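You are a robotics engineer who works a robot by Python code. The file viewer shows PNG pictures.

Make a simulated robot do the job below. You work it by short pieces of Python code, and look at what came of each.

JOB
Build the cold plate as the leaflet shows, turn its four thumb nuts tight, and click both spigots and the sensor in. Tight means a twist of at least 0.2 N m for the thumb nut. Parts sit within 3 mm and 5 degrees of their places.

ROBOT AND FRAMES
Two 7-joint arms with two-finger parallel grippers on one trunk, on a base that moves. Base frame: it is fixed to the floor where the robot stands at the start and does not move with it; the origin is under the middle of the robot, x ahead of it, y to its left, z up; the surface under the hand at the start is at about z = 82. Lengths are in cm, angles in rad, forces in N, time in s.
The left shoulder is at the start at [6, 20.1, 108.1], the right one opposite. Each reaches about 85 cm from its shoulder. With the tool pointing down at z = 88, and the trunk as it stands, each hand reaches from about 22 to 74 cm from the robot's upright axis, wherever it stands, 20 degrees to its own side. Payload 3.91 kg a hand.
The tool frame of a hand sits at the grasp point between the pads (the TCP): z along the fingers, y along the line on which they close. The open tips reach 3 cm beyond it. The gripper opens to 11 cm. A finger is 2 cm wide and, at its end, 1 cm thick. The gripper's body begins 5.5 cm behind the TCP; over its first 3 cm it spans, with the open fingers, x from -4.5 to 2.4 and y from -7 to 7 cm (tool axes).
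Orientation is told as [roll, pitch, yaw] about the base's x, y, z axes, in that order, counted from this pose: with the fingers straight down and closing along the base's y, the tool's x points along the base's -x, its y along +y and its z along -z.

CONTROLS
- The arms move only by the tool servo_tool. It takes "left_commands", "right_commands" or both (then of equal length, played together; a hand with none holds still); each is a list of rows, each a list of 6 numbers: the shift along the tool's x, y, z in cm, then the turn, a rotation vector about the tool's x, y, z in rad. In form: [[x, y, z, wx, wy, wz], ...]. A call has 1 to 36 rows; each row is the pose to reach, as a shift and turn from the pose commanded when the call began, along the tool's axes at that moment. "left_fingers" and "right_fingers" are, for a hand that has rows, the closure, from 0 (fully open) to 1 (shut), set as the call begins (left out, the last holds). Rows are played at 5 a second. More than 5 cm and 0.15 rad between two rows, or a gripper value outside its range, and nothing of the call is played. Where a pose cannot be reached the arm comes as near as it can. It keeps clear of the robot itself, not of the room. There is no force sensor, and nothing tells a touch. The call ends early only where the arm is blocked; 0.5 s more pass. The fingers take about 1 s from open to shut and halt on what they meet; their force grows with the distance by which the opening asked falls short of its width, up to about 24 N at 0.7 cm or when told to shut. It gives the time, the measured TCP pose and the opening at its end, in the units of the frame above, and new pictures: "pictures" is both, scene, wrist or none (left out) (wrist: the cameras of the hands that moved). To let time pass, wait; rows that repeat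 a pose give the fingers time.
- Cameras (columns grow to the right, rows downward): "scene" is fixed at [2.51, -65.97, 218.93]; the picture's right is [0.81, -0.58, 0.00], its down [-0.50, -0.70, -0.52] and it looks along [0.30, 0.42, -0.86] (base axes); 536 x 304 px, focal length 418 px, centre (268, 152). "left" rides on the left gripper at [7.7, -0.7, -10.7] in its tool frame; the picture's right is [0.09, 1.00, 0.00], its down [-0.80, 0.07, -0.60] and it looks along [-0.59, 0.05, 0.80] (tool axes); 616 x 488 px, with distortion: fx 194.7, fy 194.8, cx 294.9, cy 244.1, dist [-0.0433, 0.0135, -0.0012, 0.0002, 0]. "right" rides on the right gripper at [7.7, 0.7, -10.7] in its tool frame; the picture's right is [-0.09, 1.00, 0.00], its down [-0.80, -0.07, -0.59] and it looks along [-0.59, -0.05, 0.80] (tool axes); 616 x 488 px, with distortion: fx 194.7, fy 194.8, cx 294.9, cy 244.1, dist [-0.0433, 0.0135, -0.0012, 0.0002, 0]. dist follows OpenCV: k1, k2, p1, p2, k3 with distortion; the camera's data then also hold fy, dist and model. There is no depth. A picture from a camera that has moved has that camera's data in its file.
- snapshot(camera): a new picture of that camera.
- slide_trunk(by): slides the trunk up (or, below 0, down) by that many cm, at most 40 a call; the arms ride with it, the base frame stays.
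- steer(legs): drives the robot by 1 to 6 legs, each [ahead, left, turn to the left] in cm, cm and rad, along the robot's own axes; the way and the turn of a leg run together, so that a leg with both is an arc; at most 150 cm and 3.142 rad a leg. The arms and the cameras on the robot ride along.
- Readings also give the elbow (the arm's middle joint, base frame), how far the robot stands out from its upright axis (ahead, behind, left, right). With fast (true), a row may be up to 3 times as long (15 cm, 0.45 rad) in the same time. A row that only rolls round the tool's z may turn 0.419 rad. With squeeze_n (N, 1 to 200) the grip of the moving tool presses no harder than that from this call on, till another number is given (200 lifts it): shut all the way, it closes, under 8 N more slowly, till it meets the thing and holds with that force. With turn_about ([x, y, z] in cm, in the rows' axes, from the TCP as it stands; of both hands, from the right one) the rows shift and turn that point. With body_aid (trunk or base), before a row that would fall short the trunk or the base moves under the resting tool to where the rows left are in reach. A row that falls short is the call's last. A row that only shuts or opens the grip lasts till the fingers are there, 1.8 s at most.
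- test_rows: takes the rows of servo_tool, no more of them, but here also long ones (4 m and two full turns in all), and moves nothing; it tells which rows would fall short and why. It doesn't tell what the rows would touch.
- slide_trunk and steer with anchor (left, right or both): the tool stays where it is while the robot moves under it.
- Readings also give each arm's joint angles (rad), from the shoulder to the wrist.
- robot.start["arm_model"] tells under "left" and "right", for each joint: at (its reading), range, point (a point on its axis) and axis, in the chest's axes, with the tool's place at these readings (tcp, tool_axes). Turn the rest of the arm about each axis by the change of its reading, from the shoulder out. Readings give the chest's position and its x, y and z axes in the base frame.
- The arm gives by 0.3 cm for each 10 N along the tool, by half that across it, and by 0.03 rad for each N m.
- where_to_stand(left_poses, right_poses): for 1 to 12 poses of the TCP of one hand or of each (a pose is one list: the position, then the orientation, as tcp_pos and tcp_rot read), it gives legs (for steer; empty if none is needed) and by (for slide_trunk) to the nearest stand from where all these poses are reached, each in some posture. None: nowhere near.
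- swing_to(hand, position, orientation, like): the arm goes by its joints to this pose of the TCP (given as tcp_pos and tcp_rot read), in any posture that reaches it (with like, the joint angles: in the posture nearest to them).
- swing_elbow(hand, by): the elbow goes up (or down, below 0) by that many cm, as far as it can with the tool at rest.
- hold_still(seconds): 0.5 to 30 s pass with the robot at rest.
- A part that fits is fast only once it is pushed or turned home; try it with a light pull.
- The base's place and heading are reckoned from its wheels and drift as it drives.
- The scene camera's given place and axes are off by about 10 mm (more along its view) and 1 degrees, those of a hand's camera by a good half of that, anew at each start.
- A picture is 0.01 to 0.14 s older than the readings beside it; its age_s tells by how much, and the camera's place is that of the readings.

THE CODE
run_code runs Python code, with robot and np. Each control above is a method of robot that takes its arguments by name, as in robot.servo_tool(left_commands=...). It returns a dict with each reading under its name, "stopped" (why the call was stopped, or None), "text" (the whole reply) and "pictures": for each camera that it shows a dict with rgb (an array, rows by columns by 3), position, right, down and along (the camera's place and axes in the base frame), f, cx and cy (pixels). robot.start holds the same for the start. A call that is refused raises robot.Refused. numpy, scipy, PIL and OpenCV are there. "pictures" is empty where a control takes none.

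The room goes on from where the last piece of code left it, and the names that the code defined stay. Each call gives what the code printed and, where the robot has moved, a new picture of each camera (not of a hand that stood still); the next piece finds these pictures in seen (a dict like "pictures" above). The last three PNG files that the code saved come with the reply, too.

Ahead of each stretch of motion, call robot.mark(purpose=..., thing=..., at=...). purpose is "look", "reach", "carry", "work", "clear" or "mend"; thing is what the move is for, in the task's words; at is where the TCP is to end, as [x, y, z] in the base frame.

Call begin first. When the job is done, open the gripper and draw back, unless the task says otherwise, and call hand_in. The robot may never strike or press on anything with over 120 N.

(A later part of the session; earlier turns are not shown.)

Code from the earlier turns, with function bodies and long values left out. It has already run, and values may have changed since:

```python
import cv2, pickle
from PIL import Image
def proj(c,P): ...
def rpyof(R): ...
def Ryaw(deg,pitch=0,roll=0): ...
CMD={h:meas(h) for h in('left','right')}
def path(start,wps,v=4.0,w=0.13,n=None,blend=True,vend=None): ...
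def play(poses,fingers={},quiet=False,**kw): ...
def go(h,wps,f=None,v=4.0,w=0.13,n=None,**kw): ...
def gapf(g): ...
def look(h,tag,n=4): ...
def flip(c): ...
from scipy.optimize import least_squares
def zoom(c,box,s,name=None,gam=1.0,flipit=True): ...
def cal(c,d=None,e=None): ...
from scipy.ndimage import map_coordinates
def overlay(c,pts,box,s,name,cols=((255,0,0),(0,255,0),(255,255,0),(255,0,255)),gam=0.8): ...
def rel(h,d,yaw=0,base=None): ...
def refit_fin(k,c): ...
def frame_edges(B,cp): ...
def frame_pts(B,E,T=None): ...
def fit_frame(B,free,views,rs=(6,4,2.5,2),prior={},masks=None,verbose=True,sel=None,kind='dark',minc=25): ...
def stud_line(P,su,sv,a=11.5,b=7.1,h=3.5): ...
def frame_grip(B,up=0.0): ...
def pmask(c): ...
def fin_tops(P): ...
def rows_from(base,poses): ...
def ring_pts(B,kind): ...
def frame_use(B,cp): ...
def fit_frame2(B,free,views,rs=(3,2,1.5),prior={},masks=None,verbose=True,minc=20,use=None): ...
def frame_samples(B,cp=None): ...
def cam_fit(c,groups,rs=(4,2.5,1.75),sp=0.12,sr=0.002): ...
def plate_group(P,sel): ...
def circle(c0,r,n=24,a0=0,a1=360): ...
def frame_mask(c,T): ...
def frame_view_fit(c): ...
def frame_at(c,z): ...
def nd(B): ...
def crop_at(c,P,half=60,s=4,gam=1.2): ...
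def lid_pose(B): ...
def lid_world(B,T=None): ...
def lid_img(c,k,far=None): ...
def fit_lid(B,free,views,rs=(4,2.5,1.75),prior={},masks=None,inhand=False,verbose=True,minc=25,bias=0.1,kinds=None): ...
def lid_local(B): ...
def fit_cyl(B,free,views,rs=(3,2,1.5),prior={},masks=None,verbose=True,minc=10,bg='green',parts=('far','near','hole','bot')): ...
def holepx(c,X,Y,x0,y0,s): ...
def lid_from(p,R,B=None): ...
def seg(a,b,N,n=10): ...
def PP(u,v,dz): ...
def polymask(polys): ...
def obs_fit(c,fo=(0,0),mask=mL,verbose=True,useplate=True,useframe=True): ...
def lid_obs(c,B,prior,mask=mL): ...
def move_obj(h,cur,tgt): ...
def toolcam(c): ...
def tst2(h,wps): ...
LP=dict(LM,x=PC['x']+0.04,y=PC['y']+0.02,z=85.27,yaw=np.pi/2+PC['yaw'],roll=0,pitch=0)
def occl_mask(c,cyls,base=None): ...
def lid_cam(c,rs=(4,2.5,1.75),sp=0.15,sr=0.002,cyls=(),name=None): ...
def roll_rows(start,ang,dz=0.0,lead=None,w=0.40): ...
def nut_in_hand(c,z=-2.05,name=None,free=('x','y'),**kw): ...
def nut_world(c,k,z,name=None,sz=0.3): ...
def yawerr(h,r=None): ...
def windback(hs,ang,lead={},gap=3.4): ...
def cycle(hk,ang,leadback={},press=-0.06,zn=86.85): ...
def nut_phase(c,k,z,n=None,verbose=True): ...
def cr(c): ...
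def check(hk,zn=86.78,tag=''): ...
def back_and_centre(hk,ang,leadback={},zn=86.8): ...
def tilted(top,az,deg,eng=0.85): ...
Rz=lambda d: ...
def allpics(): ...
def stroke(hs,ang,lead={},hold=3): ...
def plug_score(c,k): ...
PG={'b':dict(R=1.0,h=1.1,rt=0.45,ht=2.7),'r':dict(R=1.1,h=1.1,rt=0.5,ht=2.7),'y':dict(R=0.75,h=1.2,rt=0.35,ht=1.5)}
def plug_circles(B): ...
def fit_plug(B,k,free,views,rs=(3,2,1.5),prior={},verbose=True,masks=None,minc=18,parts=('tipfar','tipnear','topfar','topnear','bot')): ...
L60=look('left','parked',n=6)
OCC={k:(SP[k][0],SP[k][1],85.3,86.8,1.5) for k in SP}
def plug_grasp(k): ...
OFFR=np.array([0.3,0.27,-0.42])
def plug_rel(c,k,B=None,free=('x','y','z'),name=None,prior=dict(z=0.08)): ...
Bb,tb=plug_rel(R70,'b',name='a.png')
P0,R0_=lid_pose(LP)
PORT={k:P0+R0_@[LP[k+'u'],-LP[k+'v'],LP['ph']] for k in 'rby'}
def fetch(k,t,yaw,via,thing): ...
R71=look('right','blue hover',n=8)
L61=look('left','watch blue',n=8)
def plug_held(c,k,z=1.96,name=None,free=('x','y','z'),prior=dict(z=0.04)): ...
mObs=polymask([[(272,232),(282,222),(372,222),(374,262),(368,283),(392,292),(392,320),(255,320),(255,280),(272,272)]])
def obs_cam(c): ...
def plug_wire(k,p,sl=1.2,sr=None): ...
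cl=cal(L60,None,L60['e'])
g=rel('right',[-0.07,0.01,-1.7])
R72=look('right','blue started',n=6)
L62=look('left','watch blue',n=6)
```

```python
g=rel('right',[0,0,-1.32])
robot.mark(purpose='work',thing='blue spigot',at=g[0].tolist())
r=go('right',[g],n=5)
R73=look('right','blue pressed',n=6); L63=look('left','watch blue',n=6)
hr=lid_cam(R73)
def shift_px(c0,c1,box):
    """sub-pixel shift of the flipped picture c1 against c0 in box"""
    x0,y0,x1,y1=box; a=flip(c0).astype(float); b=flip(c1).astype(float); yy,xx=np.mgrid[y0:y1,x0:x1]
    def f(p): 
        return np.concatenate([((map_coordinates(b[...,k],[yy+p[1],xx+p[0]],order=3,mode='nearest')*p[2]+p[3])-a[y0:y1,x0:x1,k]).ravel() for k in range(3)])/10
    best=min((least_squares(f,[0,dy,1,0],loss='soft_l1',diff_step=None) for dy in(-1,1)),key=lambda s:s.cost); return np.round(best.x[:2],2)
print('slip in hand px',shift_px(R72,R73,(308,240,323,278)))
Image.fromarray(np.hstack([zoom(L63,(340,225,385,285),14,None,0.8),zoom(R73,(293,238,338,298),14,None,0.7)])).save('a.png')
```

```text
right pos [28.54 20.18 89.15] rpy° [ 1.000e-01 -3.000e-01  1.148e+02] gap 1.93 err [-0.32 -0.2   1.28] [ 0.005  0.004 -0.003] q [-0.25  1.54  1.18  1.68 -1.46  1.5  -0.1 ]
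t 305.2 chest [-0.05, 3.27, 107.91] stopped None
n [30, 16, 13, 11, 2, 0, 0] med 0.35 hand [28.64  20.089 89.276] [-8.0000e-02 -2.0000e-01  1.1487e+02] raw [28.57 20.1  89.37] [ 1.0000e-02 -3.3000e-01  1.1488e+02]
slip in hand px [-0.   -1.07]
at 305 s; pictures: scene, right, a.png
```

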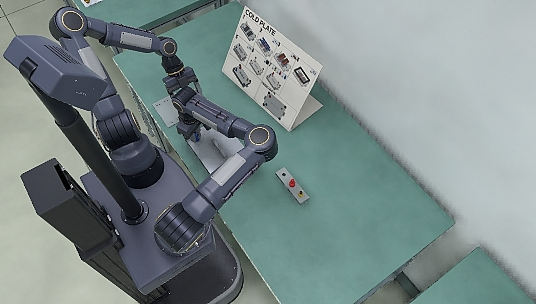

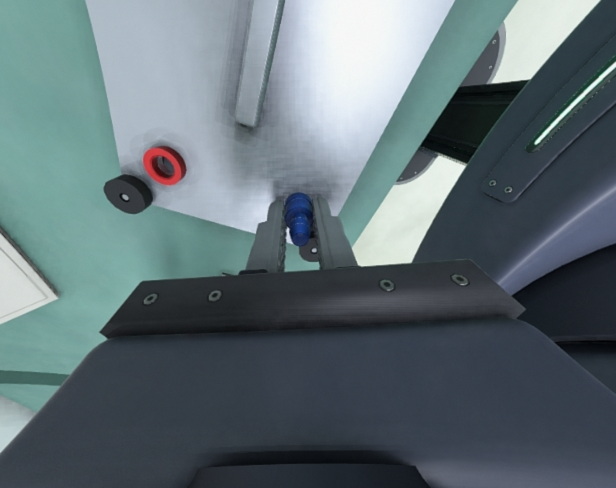

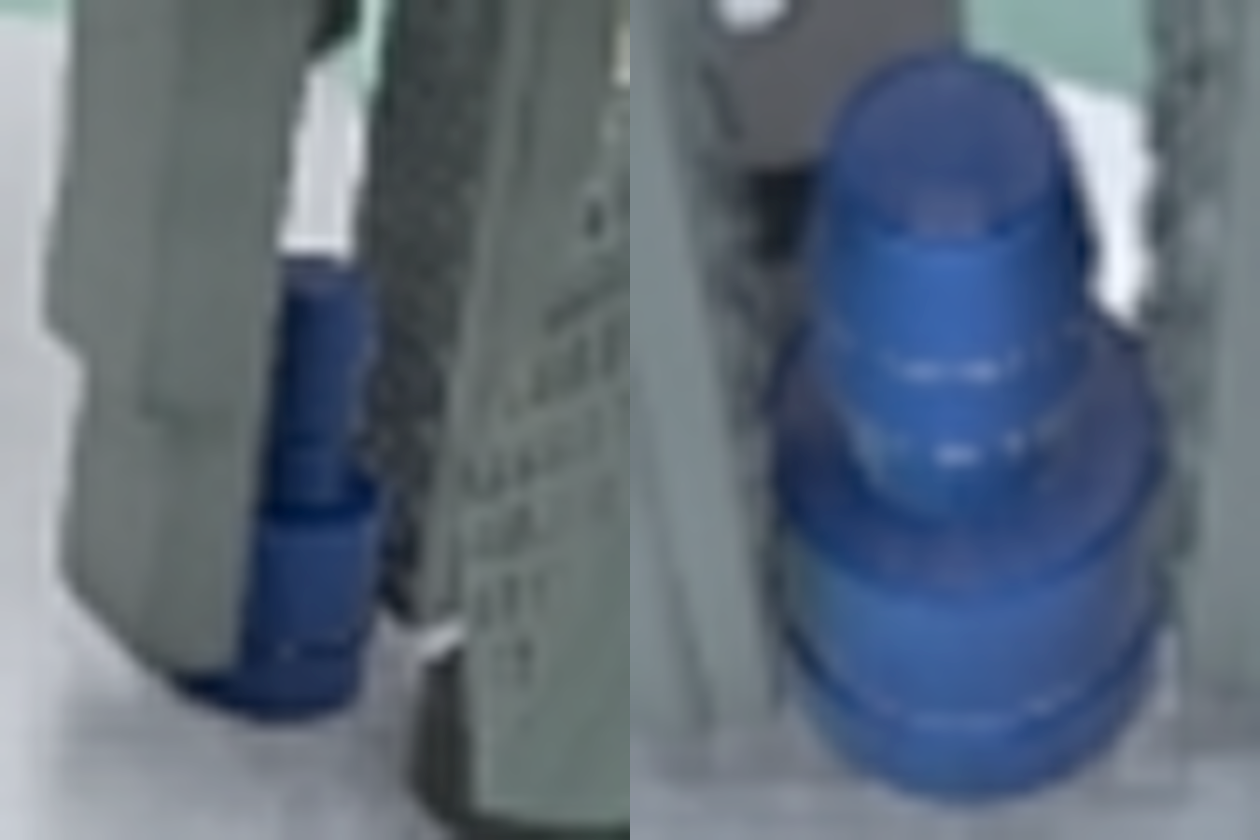

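```python
def prof(c,cc,k,az,R,zs):
    P=PORT[k]+np.array([np.cos(az)*R,np.sin(az)*R,0])+np.outer(zs,[0,0,1]); uv=proj(cc,P); a=c['rgb'].astype(float).mean(2)
    return map_coordinates(a,[uv[:,1],uv[:,0]],order=3)
zs=np.arange(-1.0,2.3,0.05); az=np.arctan2(*(cl['position']-PORT['b'])[1::-1])+0.3
W=900;H=500; im=np.full((H,W,3),255,np.uint8)
for c,col in((L61,(0,160,0)),(L62,(255,0,0)),(L63,(0,0,255))):
    p=prof(c,cl,'b',az,1.04,zs); cv2.polylines(im,[np.stack([(zs+1)/3.3*W,H-p*2.5],1).astype(np.int32)],False,col,2)
for z in np.arange(-1,2.3,0.5): cv2.line(im,(int((z+1)/3.3*W),0),(int((z+1)/3.3*W),H),(180,180,180),1); cv2.putText(im,'%.1f'%z,(int((z+1)/3.3*W)+2,15),0,0.5,(0,0,0),1)
Image.fromarray(im).save('a.png')
Image.fromarray(np.hstack([zoom(c,(348,248,374,282),16,None,0.5) for c in(L61,L62,L63)])).save('b.png')
print(shift_px(L62,L63,(305,240,325,266)),shift_px(L61,L63,(305,240,325,266)))
```

```text
[-0.04 -0.16] [-0.05  0.26]
at 305 s; pictures: a.png, b.png
```

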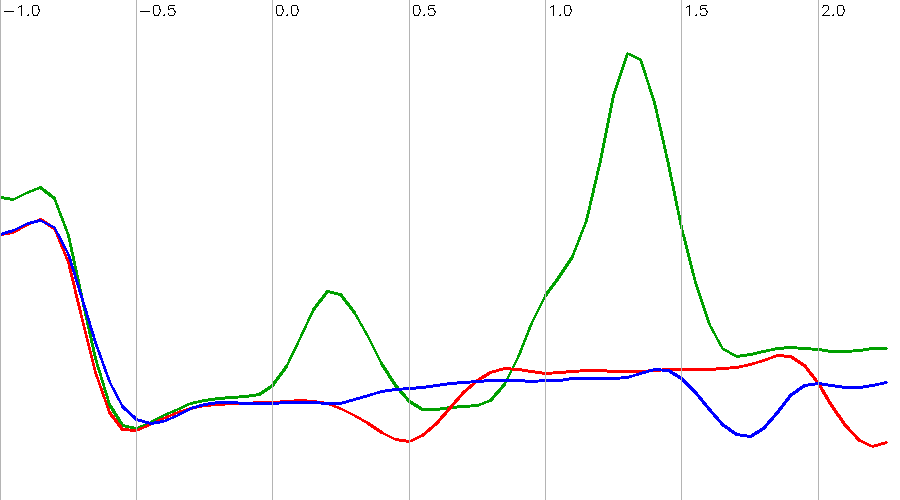

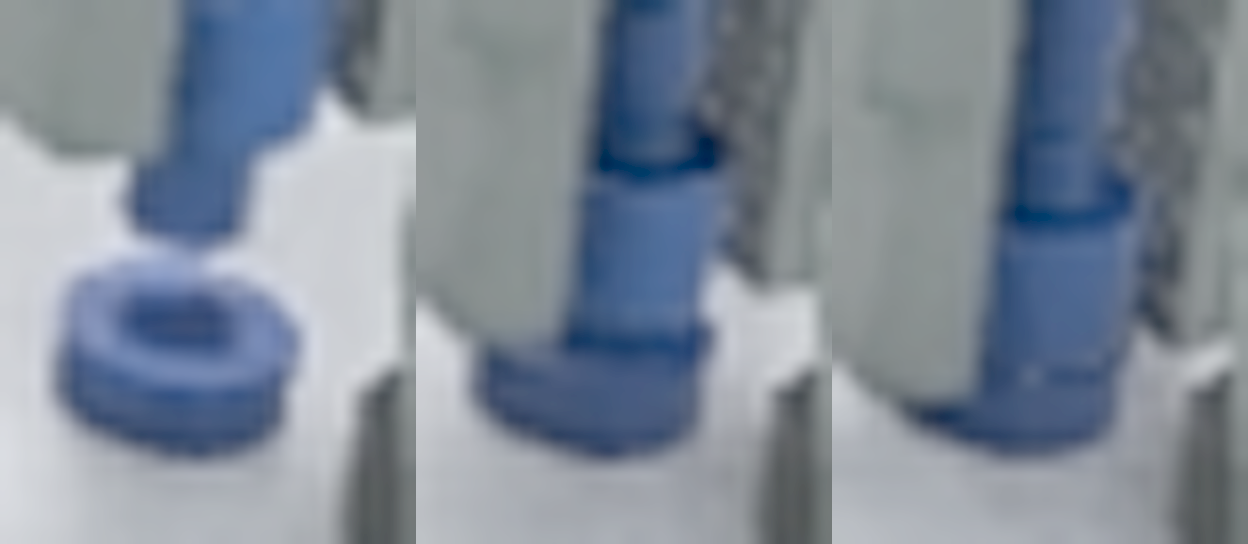

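```python
g=rel('right',[0,0,1.02])
robot.mark(purpose='work',thing='blue spigot',at=g[0].tolist())
r=go('right',[g],n=3)
R74=look('right','blue pulled',n=6); L64=look('left','watch blue',n=6)
hr=lid_cam(R74); print('slip in hand px',shift_px(R73,R74,(308,240,323,278)),'left view: plug',shift_px(L63,L64,(365,242,373,268)),'lid',shift_px(L63,L64,(305,240,325,266)))
Image.fromarray(np.hstack([zoom(c,(348,238,378,282),16,None,0.5) for c in(L63,L64)])).save('a.png')
```

```text
right pos [28.54 20.18 89.15] rpy° [ 1.000e-01 -3.000e-01  1.148e+02] gap 1.89 err [-0.32 -0.2   0.26] [ 0.005  0.004 -0.003] q [-0.25  1.53  1.17  1.69 -1.46  1.5  -0.1 ]
t 306.0 chest [-0.02, 3.41, 107.84] stopped None
n [30, 16, 13, 11, 2, 0, 0] med 0.39 hand [28.637 20.092 89.261] [-4.0000e-02 -1.8000e-01  1.1487e+02] raw [28.58 20.1  89.37] [ 5.0000e-02 -2.9000e-01  1.1487e+02]
slip in hand px [ 0.08 -0.1 ] left view: plug [ 0.04 -0.39] lid [ 0.13 -0.14]
at 306 s; pictures: scene, a.png
```

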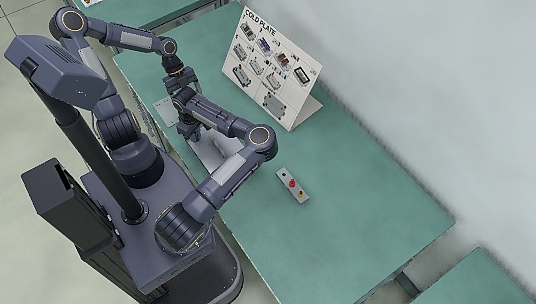

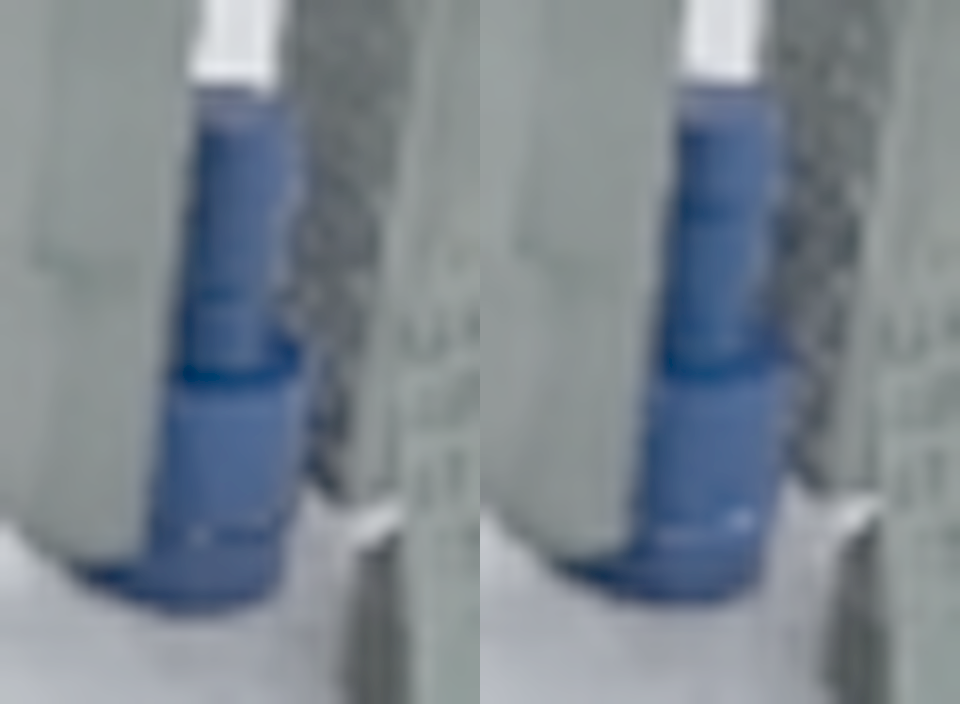

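```python
def to_next(k,yaw,thing,gap=3.9,lift=4.6):
    gp=plug_grasp(k)+OFFR+[0.1,0.15,-0.05]; R=CMD['right'][1]; y0=np.degrees(rpyof(R)[2]); p=CMD['right'][0]
    robot.mark(purpose='reach',thing=thing,at=plug_grasp(k).tolist())
    g0=rel('right',[0,0,-0.25]); d=(gp-p)*[1,1,0]; d/=np.linalg.norm(d)
    ps=[g0,g0]+path(g0,[(p+[0,0,lift*0.75],R),(p+[0,0,lift]+1.5*d,R),(gp+[0,0,5.6]-3*d,Ryaw(yaw+(y0-yaw)*0.08)),(gp+[0,0,3.6],Ryaw(yaw)),(gp,Ryaw(yaw))],v=[1.4,2,3.4,2,0.9],w=0.14)
    t=robot.test_rows(right_commands=rows_from(CMD['right'],ps))['text']; assert t.startswith('every'),t
    return play({'right':ps},{'right':gapf(gap)})
r=to_next('r',80,'red spigot')
R75=look('right','at red',n=6); L65=look('left','blue in',n=6)
Br,tr_=plug_rel(R75,'r',name='a.png')
zoom(L65,(270,215,400,295),9,'b.png',0.8)
```

```text
right pos [ 47.43 -15.24  86.66] rpy° [ 0.2 -0.2 79.7] gap 3.86 err [-0.45 -0.39  0.35] [ 0.004  0.002 -0.005] q [ 0.74  1.26  1.23  1.76 -1.52  1.47 -0.42]
t 311.3 chest [-0.05, 3.22, 107.96] stopped None
r {'x': 47.489, 'y': -15.179, 'z': 84.849} sd [0.009 0.025 0.044] n 48 med px 0.25
in tool [-0.031  0.037  1.9  ]
at 311 s; pictures: scene, right, a.png, b.png
```

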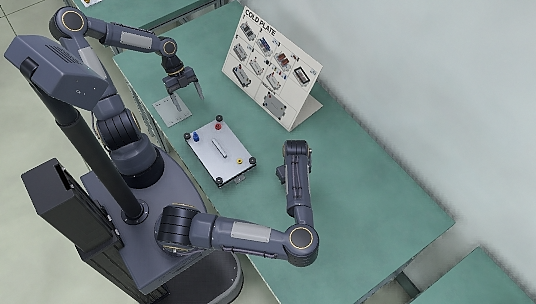

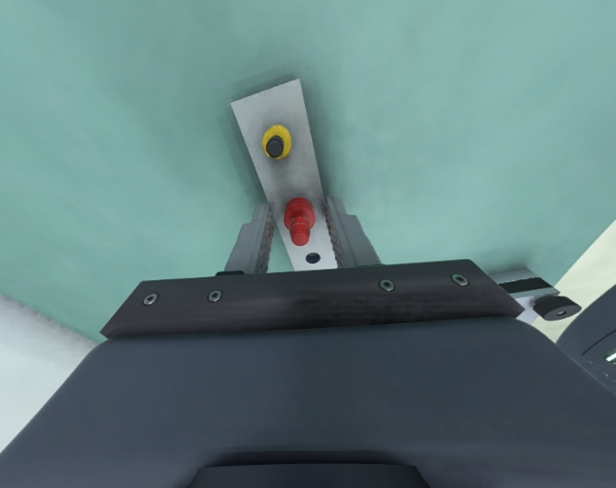

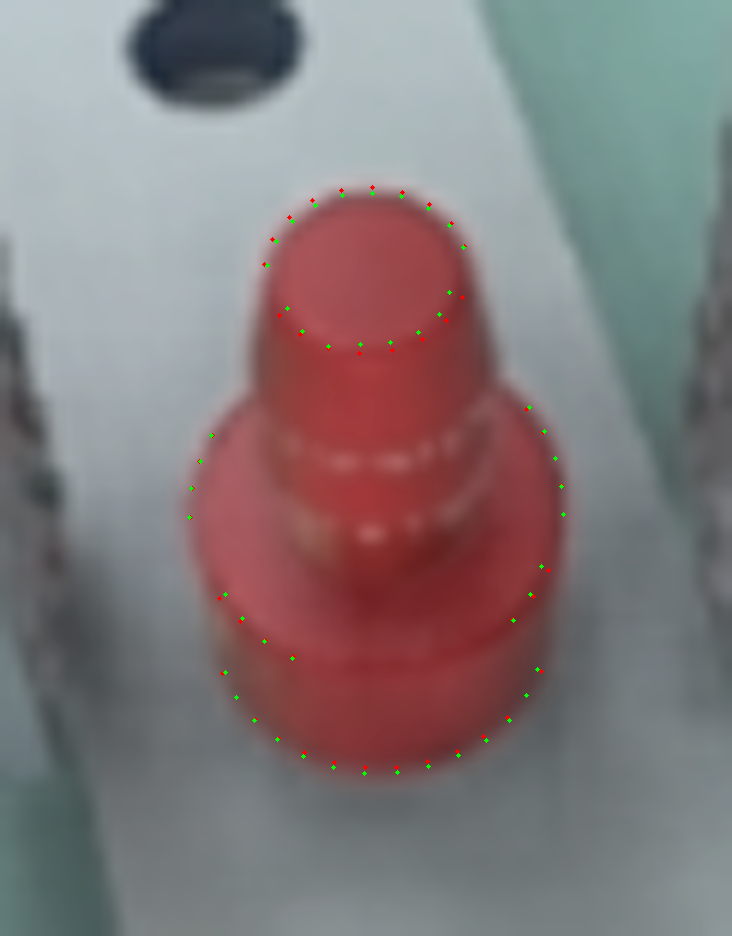

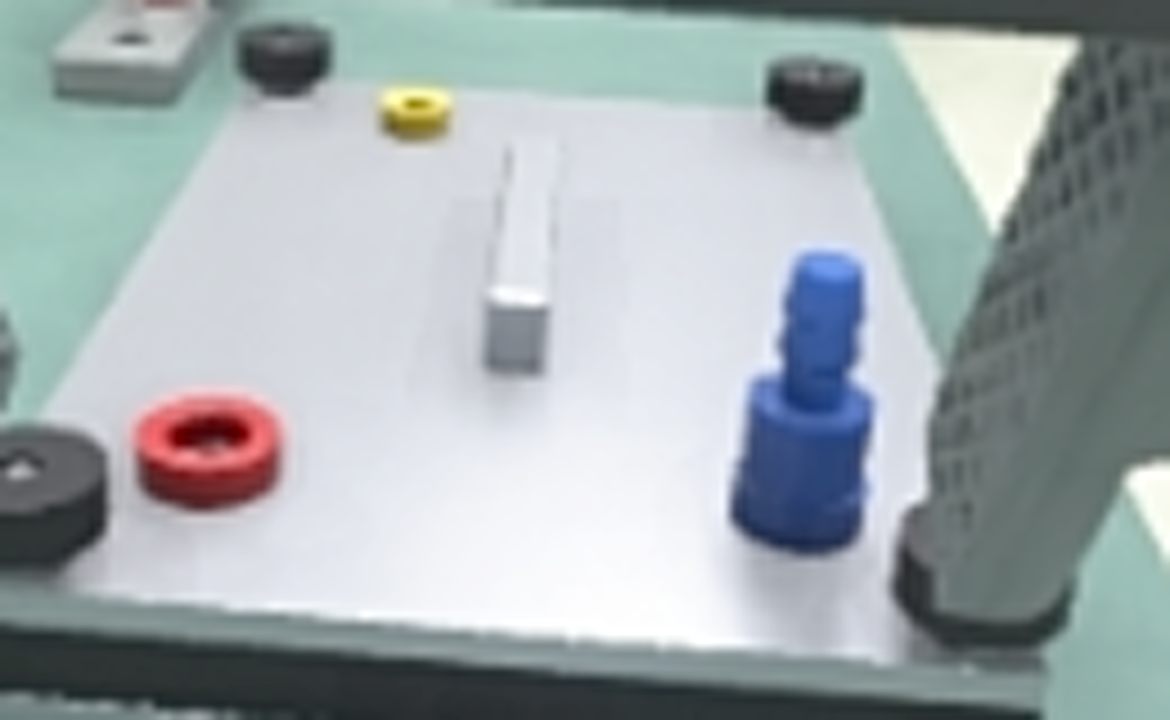

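```python
OCC['b']=(PORT['b'][0],PORT['b'][1],85.9,89.9,1.15)
r=fetch('r',tr_,62,[],'red spigot')
R76=look('right','red hover',n=8); L66=look('left','watch red',n=8)
hr=lid_cam(R76,name='a.png'); Bh,th=plug_held(R76,'r',name='b.png',z=1.94); print(PORT['r'])
d=shift_px(L60,L66,(305,240,325,266)); print(d)
overlay(L66,[proj(cl,plug_wire('r',[Bh['x'],Bh['y'],Bh['z']]))-d,proj(cl,circle(PORT['r'],1.185,20)[0])-d],(272,215,317,277),18,'c.png')
```

```text
right pos [38.23 20.18 91.3 ] rpy° [ 0.2 -0.1 61.8] gap 2.06 err [-0.34 -0.21  0.41] [ 0.002  0.002 -0.003] q [-0.21  1.49  1.17  1.43 -1.42  1.53  0.52]
t 317.0 chest [-0.05, 3.31, 107.93] stopped None
n [33, 6, 0, 2, 0, 0, 0] med 0.21 hand [38.276 20.076 91.424] [ 0.14 -0.1  61.75] raw [38.23 20.06 91.38] [ 0.11 -0.15 61.82]
r {'x': 38.243, 'y': 20.056, 'z': 89.481} sd [0.014 0.022 0.034] n 32 med px 0.17
in tool [0.036 0.015 1.943]
[38.27146475 20.1248664  85.96      ]
[3.9  1.85]
at 317 s; pictures: scene, right, a.png, b.png, c.png
```

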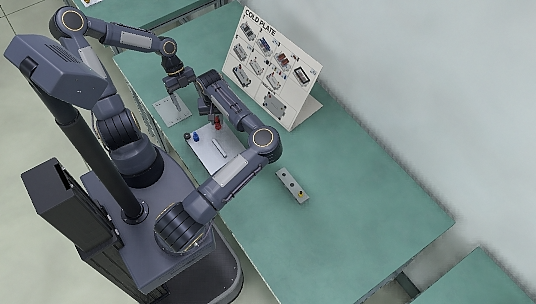

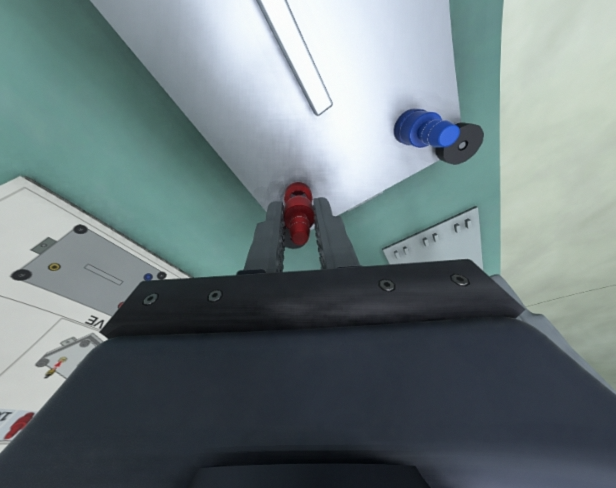

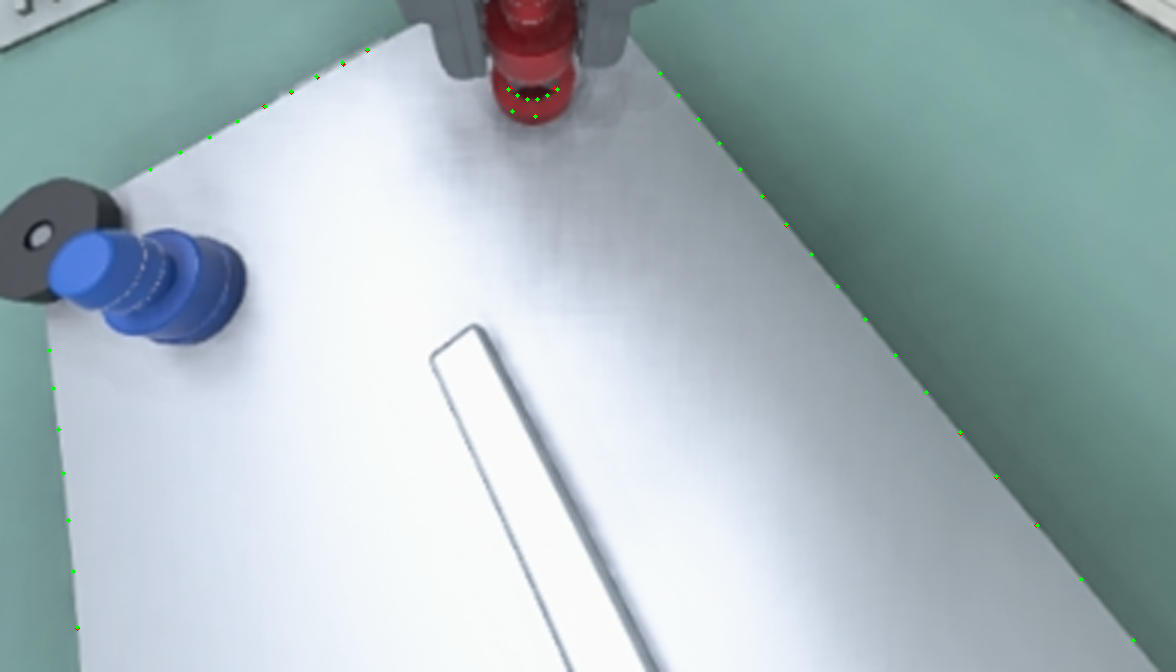

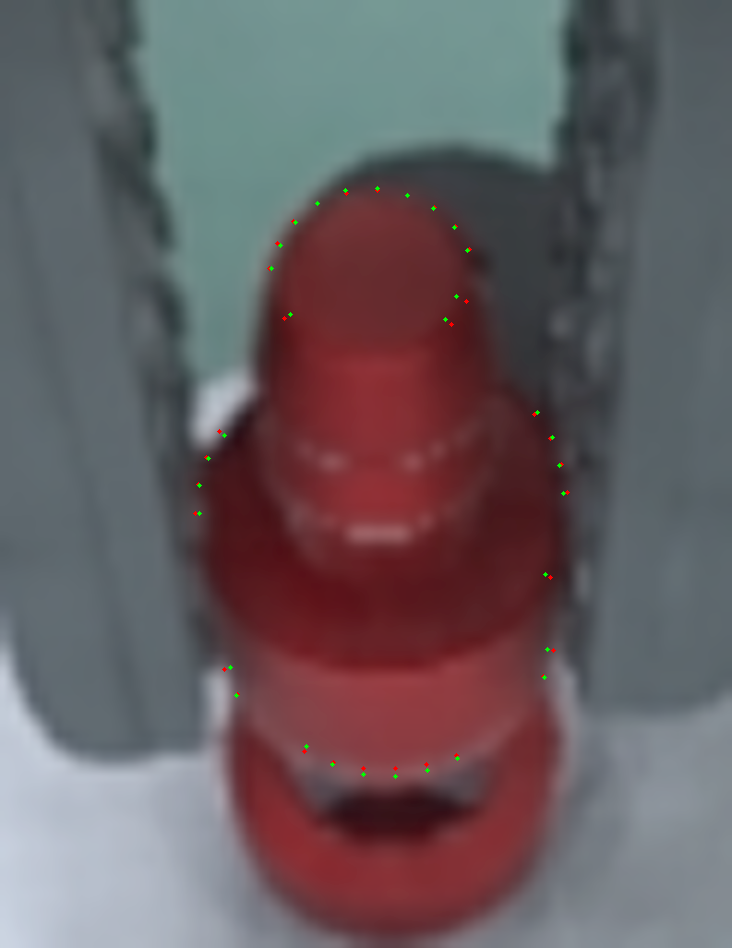

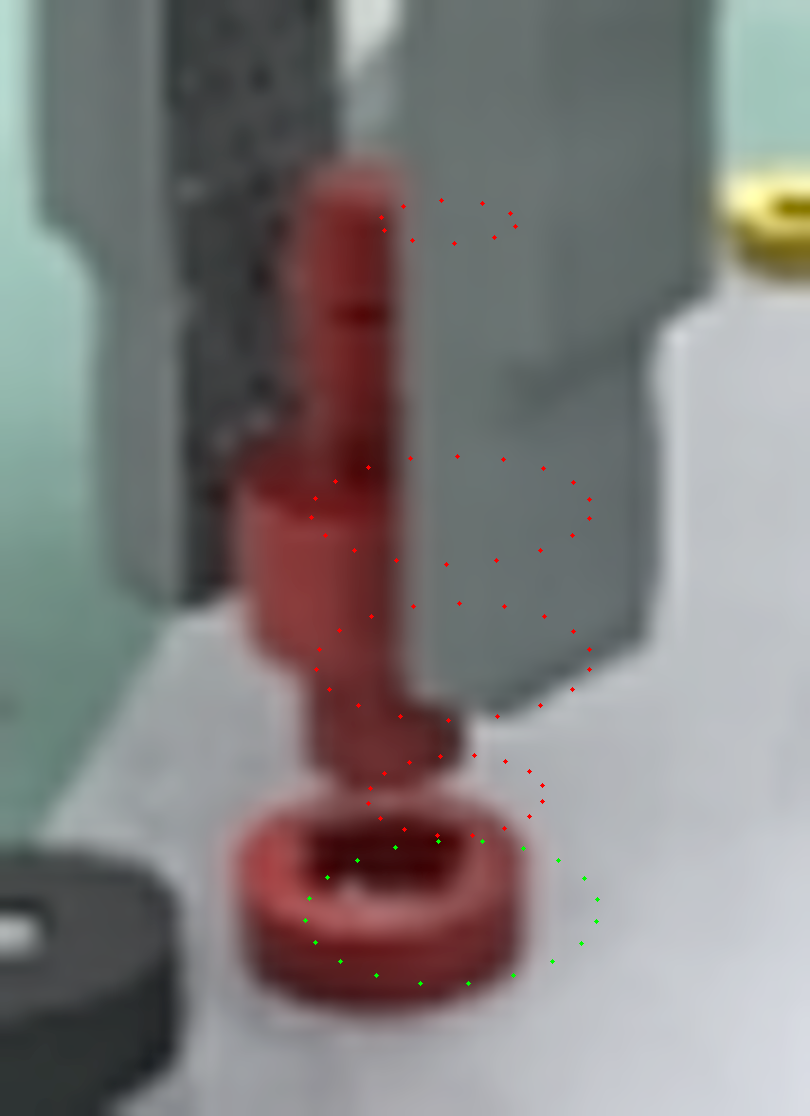

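```python
def press_home(k,Bh,thing,over=0.68):
    d=np.r_[PORT[k][:2]-[Bh['x'],Bh['y']],0]; dz=Bh['z']-87.41; p,R=CMD['right']
    ps=path(CMD['right'],[(p+d+[0,0,-0.5],R),(p+d+[0,0,-dz-over],R)],v=[0.3,0.3],n=10)
    robot.mark(purpose='work',thing=thing,at=ps[-1][0].tolist()); return play({'right':ps})
r=press_home('r',Bh,'red spigot')
R77=look('right','red pressed',n=6); L67=look('left','watch red',n=6)
hr=lid_cam(R77); s=shift_px(R76,R77,(308,240,323,272)); print('slip px',s,'collar top',hr[0][2]-th[2]-s[1]/7.4)
Image.fromarray(np.hstack([zoom(L67,(272,222,317,282),14,None,0.8),zoom(R77,(293,238,338,298),14,None,0.7)])).save('a.png')
```

```text
right pos [38.18 20.21 89.39] rpy° [ 0.2 -0.1 61.8] gap 2.06 err [-0.42 -0.25  1.25] [ 0.002  0.002 -0.003] q [-0.21  1.51  1.13  1.43 -1.44  1.49  0.52]
t 319.2 chest [-0.11, 3.29, 108.02] stopped None
n [32, 0, 0, 0, 0, 0, 0] med 0.15 hand [38.309 20.125 89.382] [ 0.21 -0.19 61.84] raw [38.31 20.22 89.32] [ 0.21 -0.23 61.87]
slip px [-0.01 -0.03] collar top 87.44350961627113
at 319 s; pictures: scene, right, a.png
```

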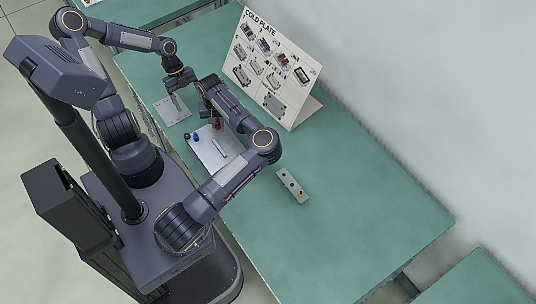

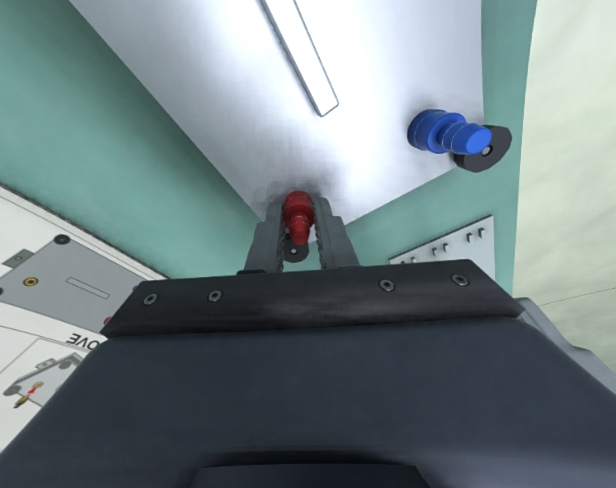

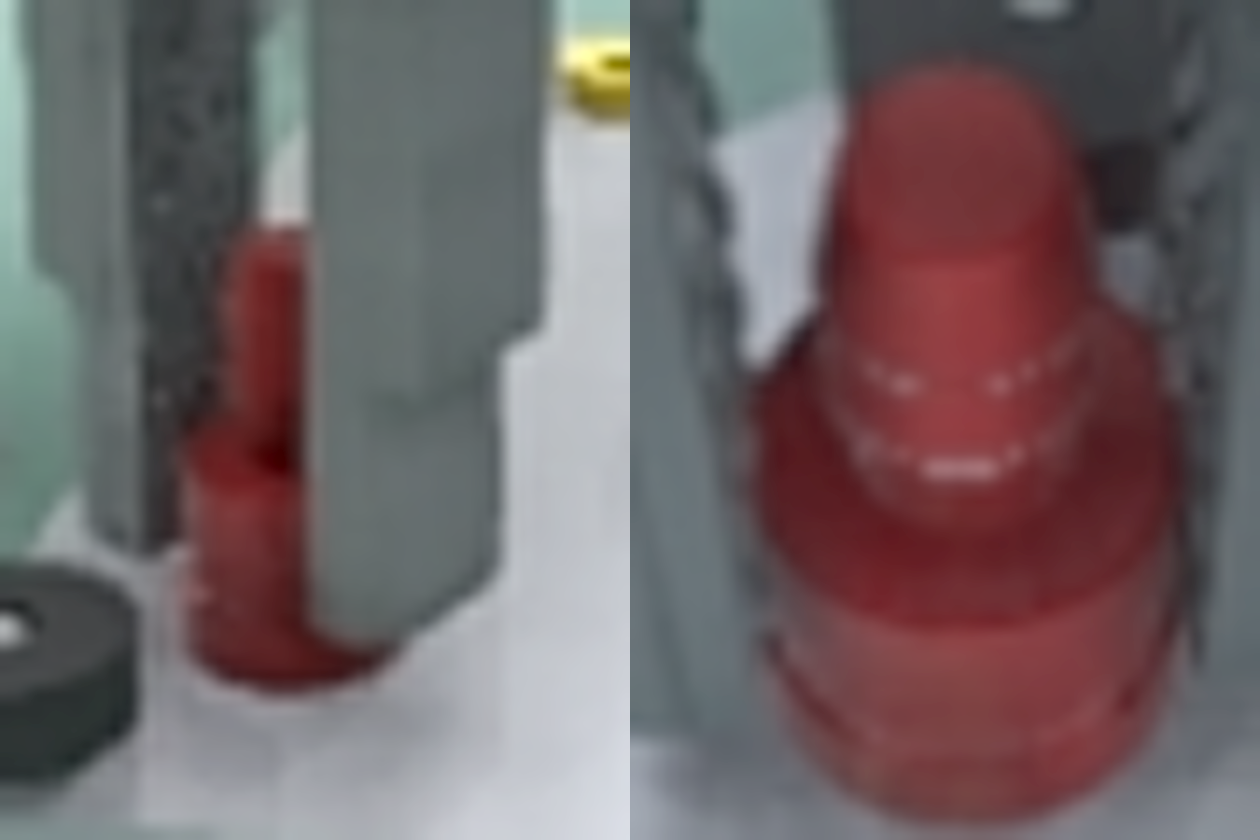

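```python
g=rel('right',[0,0,1.05])
robot.mark(purpose='work',thing='red spigot',at=g[0].tolist())
r=go('right',[g],n=3)
R78=look('right','red pulled',n=6); L68=look('left','watch red',n=6)
hr=lid_cam(R78); s=shift_px(R76,R78,(308,240,323,272)); print('slip px',s,'collar top',hr[0][2]-th[2]-s[1]/7.4,'left view',shift_px(L67,L68,(284,236,293,272)))
```

```text
right pos [38.29 20.25 89.72] rpy° [ 0.2  0.1 61.8] gap 2.06 err [-0.31 -0.21  0.53] [ 0.     0.004 -0.003] q [-0.2   1.52  1.15  1.43 -1.44  1.51  0.52]
t 320.3 chest [0.01, 3.31, 108.09] stopped None
n [31, 2, 0, 0, 0, 0, 0] med 0.16 hand [38.34  20.163 89.752] [ 0.19  0.09 61.79] raw [38.26 20.25 89.76] [ 0.2   0.07 61.83]
slip px [-0.11  0.12] collar top 87.79275009713622 left view [-0.22 -2.17]
at 320 s; pictures: scene, right
```

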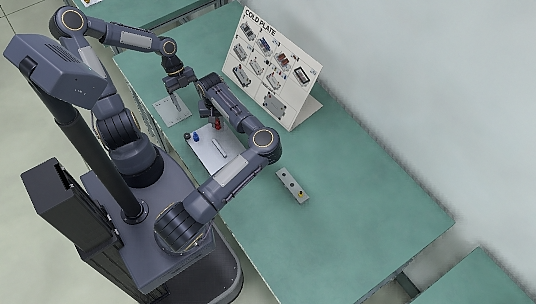

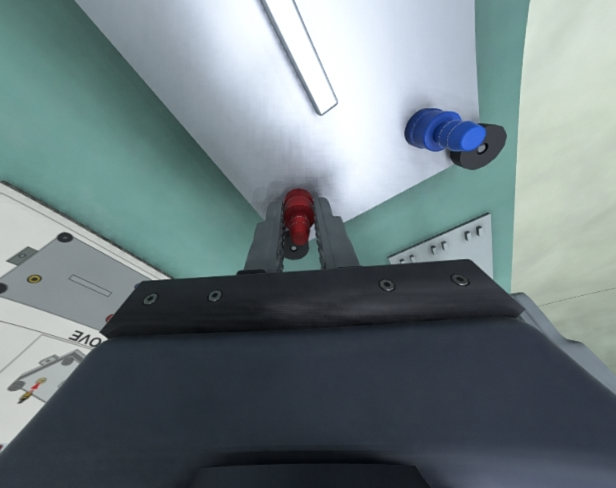

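```python
for c in(R76,R77,R78):
    c['nomask']=True; fit_plug(dict(PG['b'],x=PORT['b'][0],y=PORT['b'][1],z=87.41),'b',['x','y','z'],[c],prior=dict(x=0.02,y=0.02,z=0.3),parts=('tipfar','tipnear','topfar','topnear')); c.pop('nomask')
for c in(R76,R77,R78):
    c['nomask']=True; fit_plug(dict(PG['r'],x=PORT['r'][0],y=PORT['r'][1],z=c['hp'][0][2]-1.94),'r',['x','y','z'],[c],prior=dict(x=0.02,y=0.02,z=0.3),parts=('tipfar','tipnear','topfar','topnear')); c.pop('nomask')
for c in(R72,R73,R74):
    c['nomask']=True; fit_plug(dict(PG['b'],x=PORT['b'][0],y=PORT['b'][1],z=c['hp'][0][2]-1.9),'b',['x','y','z'],[c],prior=dict(x=0.02,y=0.02,z=0.3),parts=('tipfar','tipnear','topfar','topnear')); c.pop('nomask')
zoom(R77,(110,310,220,390),11,'a.png',0.7)
```

```text
b {'x': 28.626, 'y': 20.104, 'z': 87.412} sd [0.013 0.012 0.027] n 38 med px 0.13
b {'x': 28.622, 'y': 20.108, 'z': 87.401} sd [0.013 0.012 0.022] n 39 med px 0.20
b {'x': 28.616, 'y': 20.107, 'z': 87.406} sd [0.014 0.012 0.024] n 39 med px 0.17
r {'x': 38.285, 'y': 20.13, 'z': 89.385} sd [0.014 0.018 0.033] n 23 med px 0.15
r {'x': 38.284, 'y': 20.126, 'z': 87.408} sd [0.013 0.018 0.031] n 23 med px 0.13
r {'x': 38.292, 'y': 20.137, 'z': 87.818} sd [0.016 0.023 0.038] n 23 med px 0.18
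b {'x': 28.604, 'y': 20.117, 'z': 87.781} sd [0.015 0.024 0.04 ] n 16 med px 0.17
b {'x': 28.585, 'y': 20.11, 'z': 87.36} sd [0.015 0.02  0.035] n 14 med px 0.13
b {'x': 28.592, 'y': 20.112, 'z': 87.366} sd [0.016 0.021 0.036] n 14 med px 0.13
at 320 s; pictures: a.png
```

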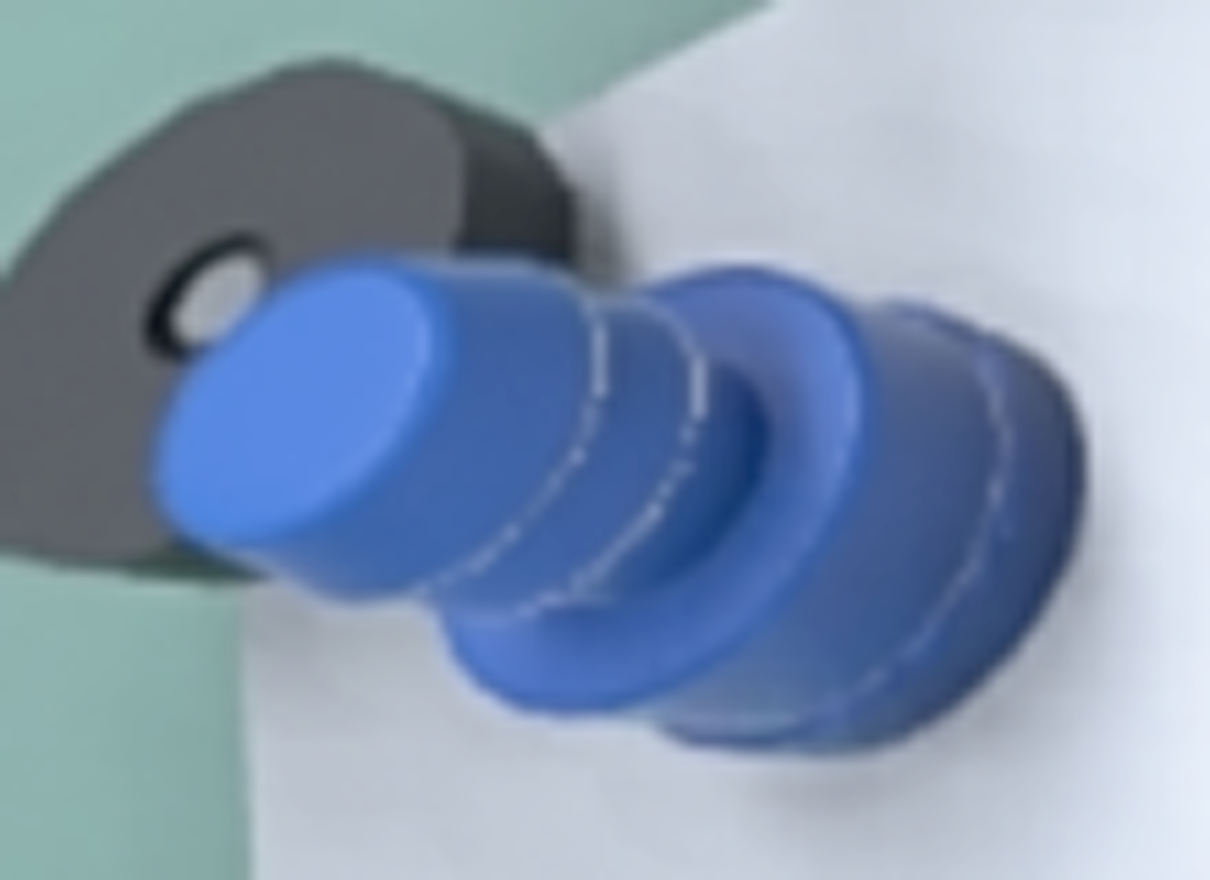

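```python
g=rel('right',[-0.02,-0.02,-(0.37+1.08)])
robot.mark(purpose='work',thing='red spigot',at=g[0].tolist())
r=go('right',[g],n=6)
R79=look('right','red pressed2',n=6); L69=look('left','watch red',n=6)
hr=lid_cam(R79); s=shift_px(R76,R79,(308,240,323,272)); print('slip px',s,'collar top',hr[0][2]-th[2]-s[1]/7.4,'left view vs first press',shift_px(L67,L69,(284,236,293,272)),'ref',shift_px(L67,L69,(352,240,372,278)))
c=R79; c['nomask']=True; fit_plug(dict(PG['r'],x=PORT['r'][0],y=PORT['r'][1],z=87.4),'r',['x','y','z'],[c],prior=dict(x=0.02,y=0.02,z=0.3),parts=('tipfar','tipnear','topfar','topnear')); c.pop('nomask')
Image.fromarray(np.hstack([zoom(c,(272,222,317,282),14,None,0.8) for c in(L67,L69)])).save('a.png')
```

```text
right pos [38.3  20.16 89.26] rpy° [ 0.1 -0.2 61.8] gap 2.1 err [-0.28 -0.28  1.52] [ 0.004 -0.001 -0.003] q [-0.2   1.52  1.14  1.43 -1.45  1.5   0.52]
t 321.6 chest [-0.21, 3.28, 108.16] stopped None
n [32, 0, 0, 0, 0, 0, 0] med 0.17 hand [38.305 20.154 89.264] [ 6.000e-02 -2.100e-01  6.178e+01] raw [38.33 20.18 89.27] [ 5.000e-02 -2.400e-01  6.183e+01]
slip px [-0.26 -0.9 ] collar top 87.44305529282288 left view vs first press [-0.03 -0.13] ref [ 0.01 -0.1 ]
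r {'x': 38.281, 'y': 20.141, 'z': 87.415} sd [0.015 0.023 0.037] n 22 med px 0.09
at 322 s; pictures: scene, right, a.png
```

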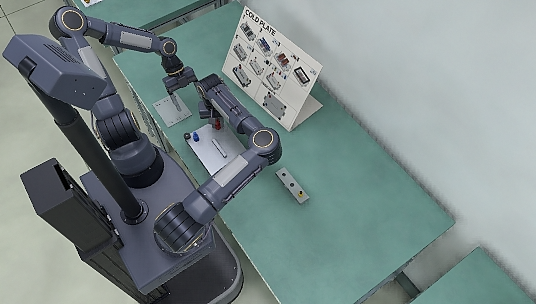

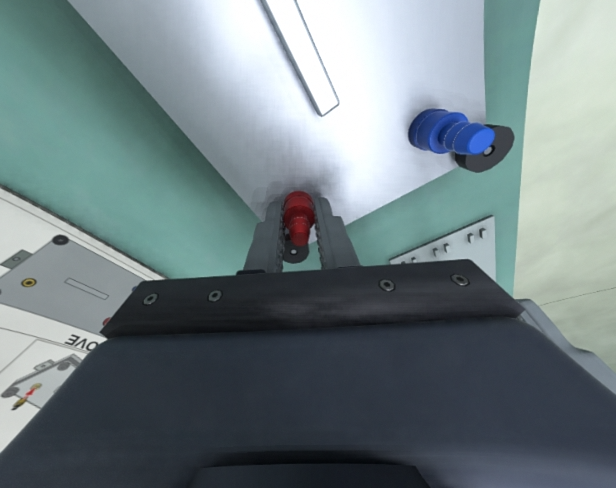

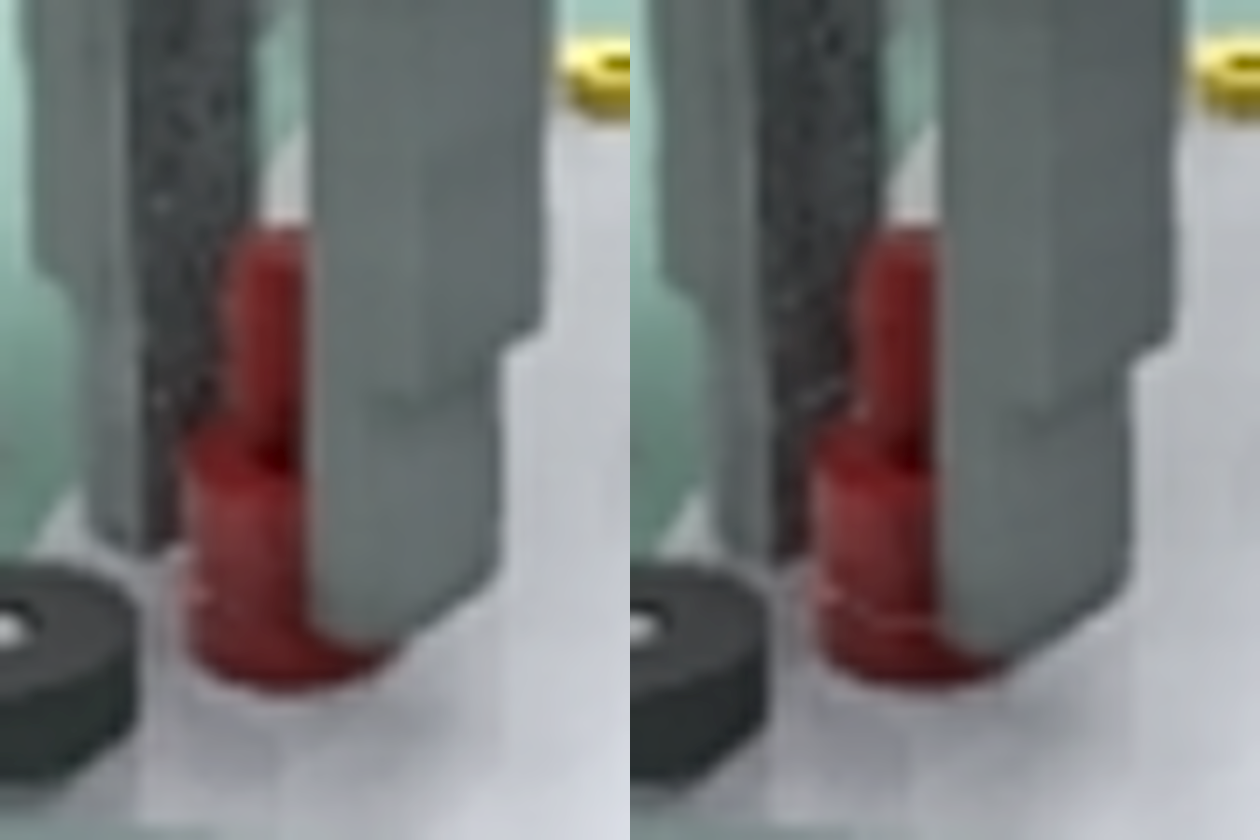

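```python
g=rel('right',[0,0,1.52-0.34])
robot.mark(purpose='work',thing='red spigot',at=g[0].tolist())
r=go('right',[g],n=4)
R80=look('right','red pulled2',n=6); L70=look('left','watch red',n=6)
hr=lid_cam(R80); s=shift_px(R76,R80,(308,240,323,272)); print('slip px',s,'collar top',hr[0][2]-th[2]-s[1]/7.4,'left view vs press',shift_px(L69,L70,(284,236,293,272)),'ref',shift_px(L69,L70,(352,240,372,278)))
```

```text
right pos [38.3  20.16 89.26] rpy° [ 0.1 -0.2 61.9] gap 2.08 err [-0.28 -0.28  0.34] [ 0.004 -0.    -0.001] q [-0.2   1.52  1.13  1.44 -1.44  1.49  0.52]
t 322.6 chest [0.13, 3.49, 108.1] stopped None
n [32, 0, 0, 0, 0, 0, 0] med 0.11 hand [38.308 20.157 89.265] [ 5.000e-02 -1.500e-01  6.183e+01] raw [38.33 20.19 89.27] [ 6.000e-02 -1.800e-01  6.188e+01]
slip px [-0.3  -0.88] collar top 87.44048596544361 left view vs press [0.38 0.05] ref [0.22 0.07]
at 323 s; pictures: scene
```

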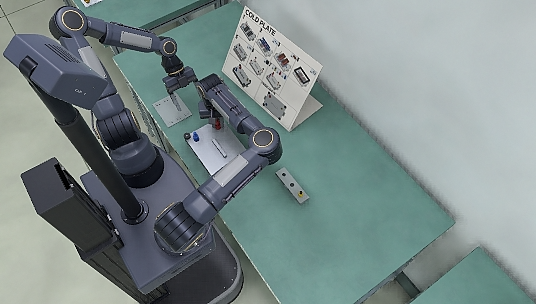

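```python
OCC['r']=(PORT['r'][0],PORT['r'][1],85.9,89.9,1.25)
r=to_next('y',85,'sensor',gap=3.6)
R81=look('right','at sensor',n=6); L71=look('left','red in',n=6)
By,ty=plug_rel(R81,'y',name='a.png')
zoom(L71,(270,215,400,295),9,'b.png',0.8)
```

```text
right pos [ 47.49 -20.14  86.53] rpy° [ 0.2 -0.3 84.7] gap 3.59 err [-0.4  -0.3   0.29] [ 0.005  0.003 -0.006] q [ 0.86  1.24  1.26  1.75 -1.52  1.48 -0.64]
t 328.0 chest [0.01, 3.34, 108.07] stopped None
y {'x': 47.356, 'y': -20.394, 'z': 85.079} sd [0.008 0.034 0.061] n 43 med px 0.08
in tool [0.2   0.027 1.55 ]
at 328 s; pictures: scene, right, a.png, b.png
```

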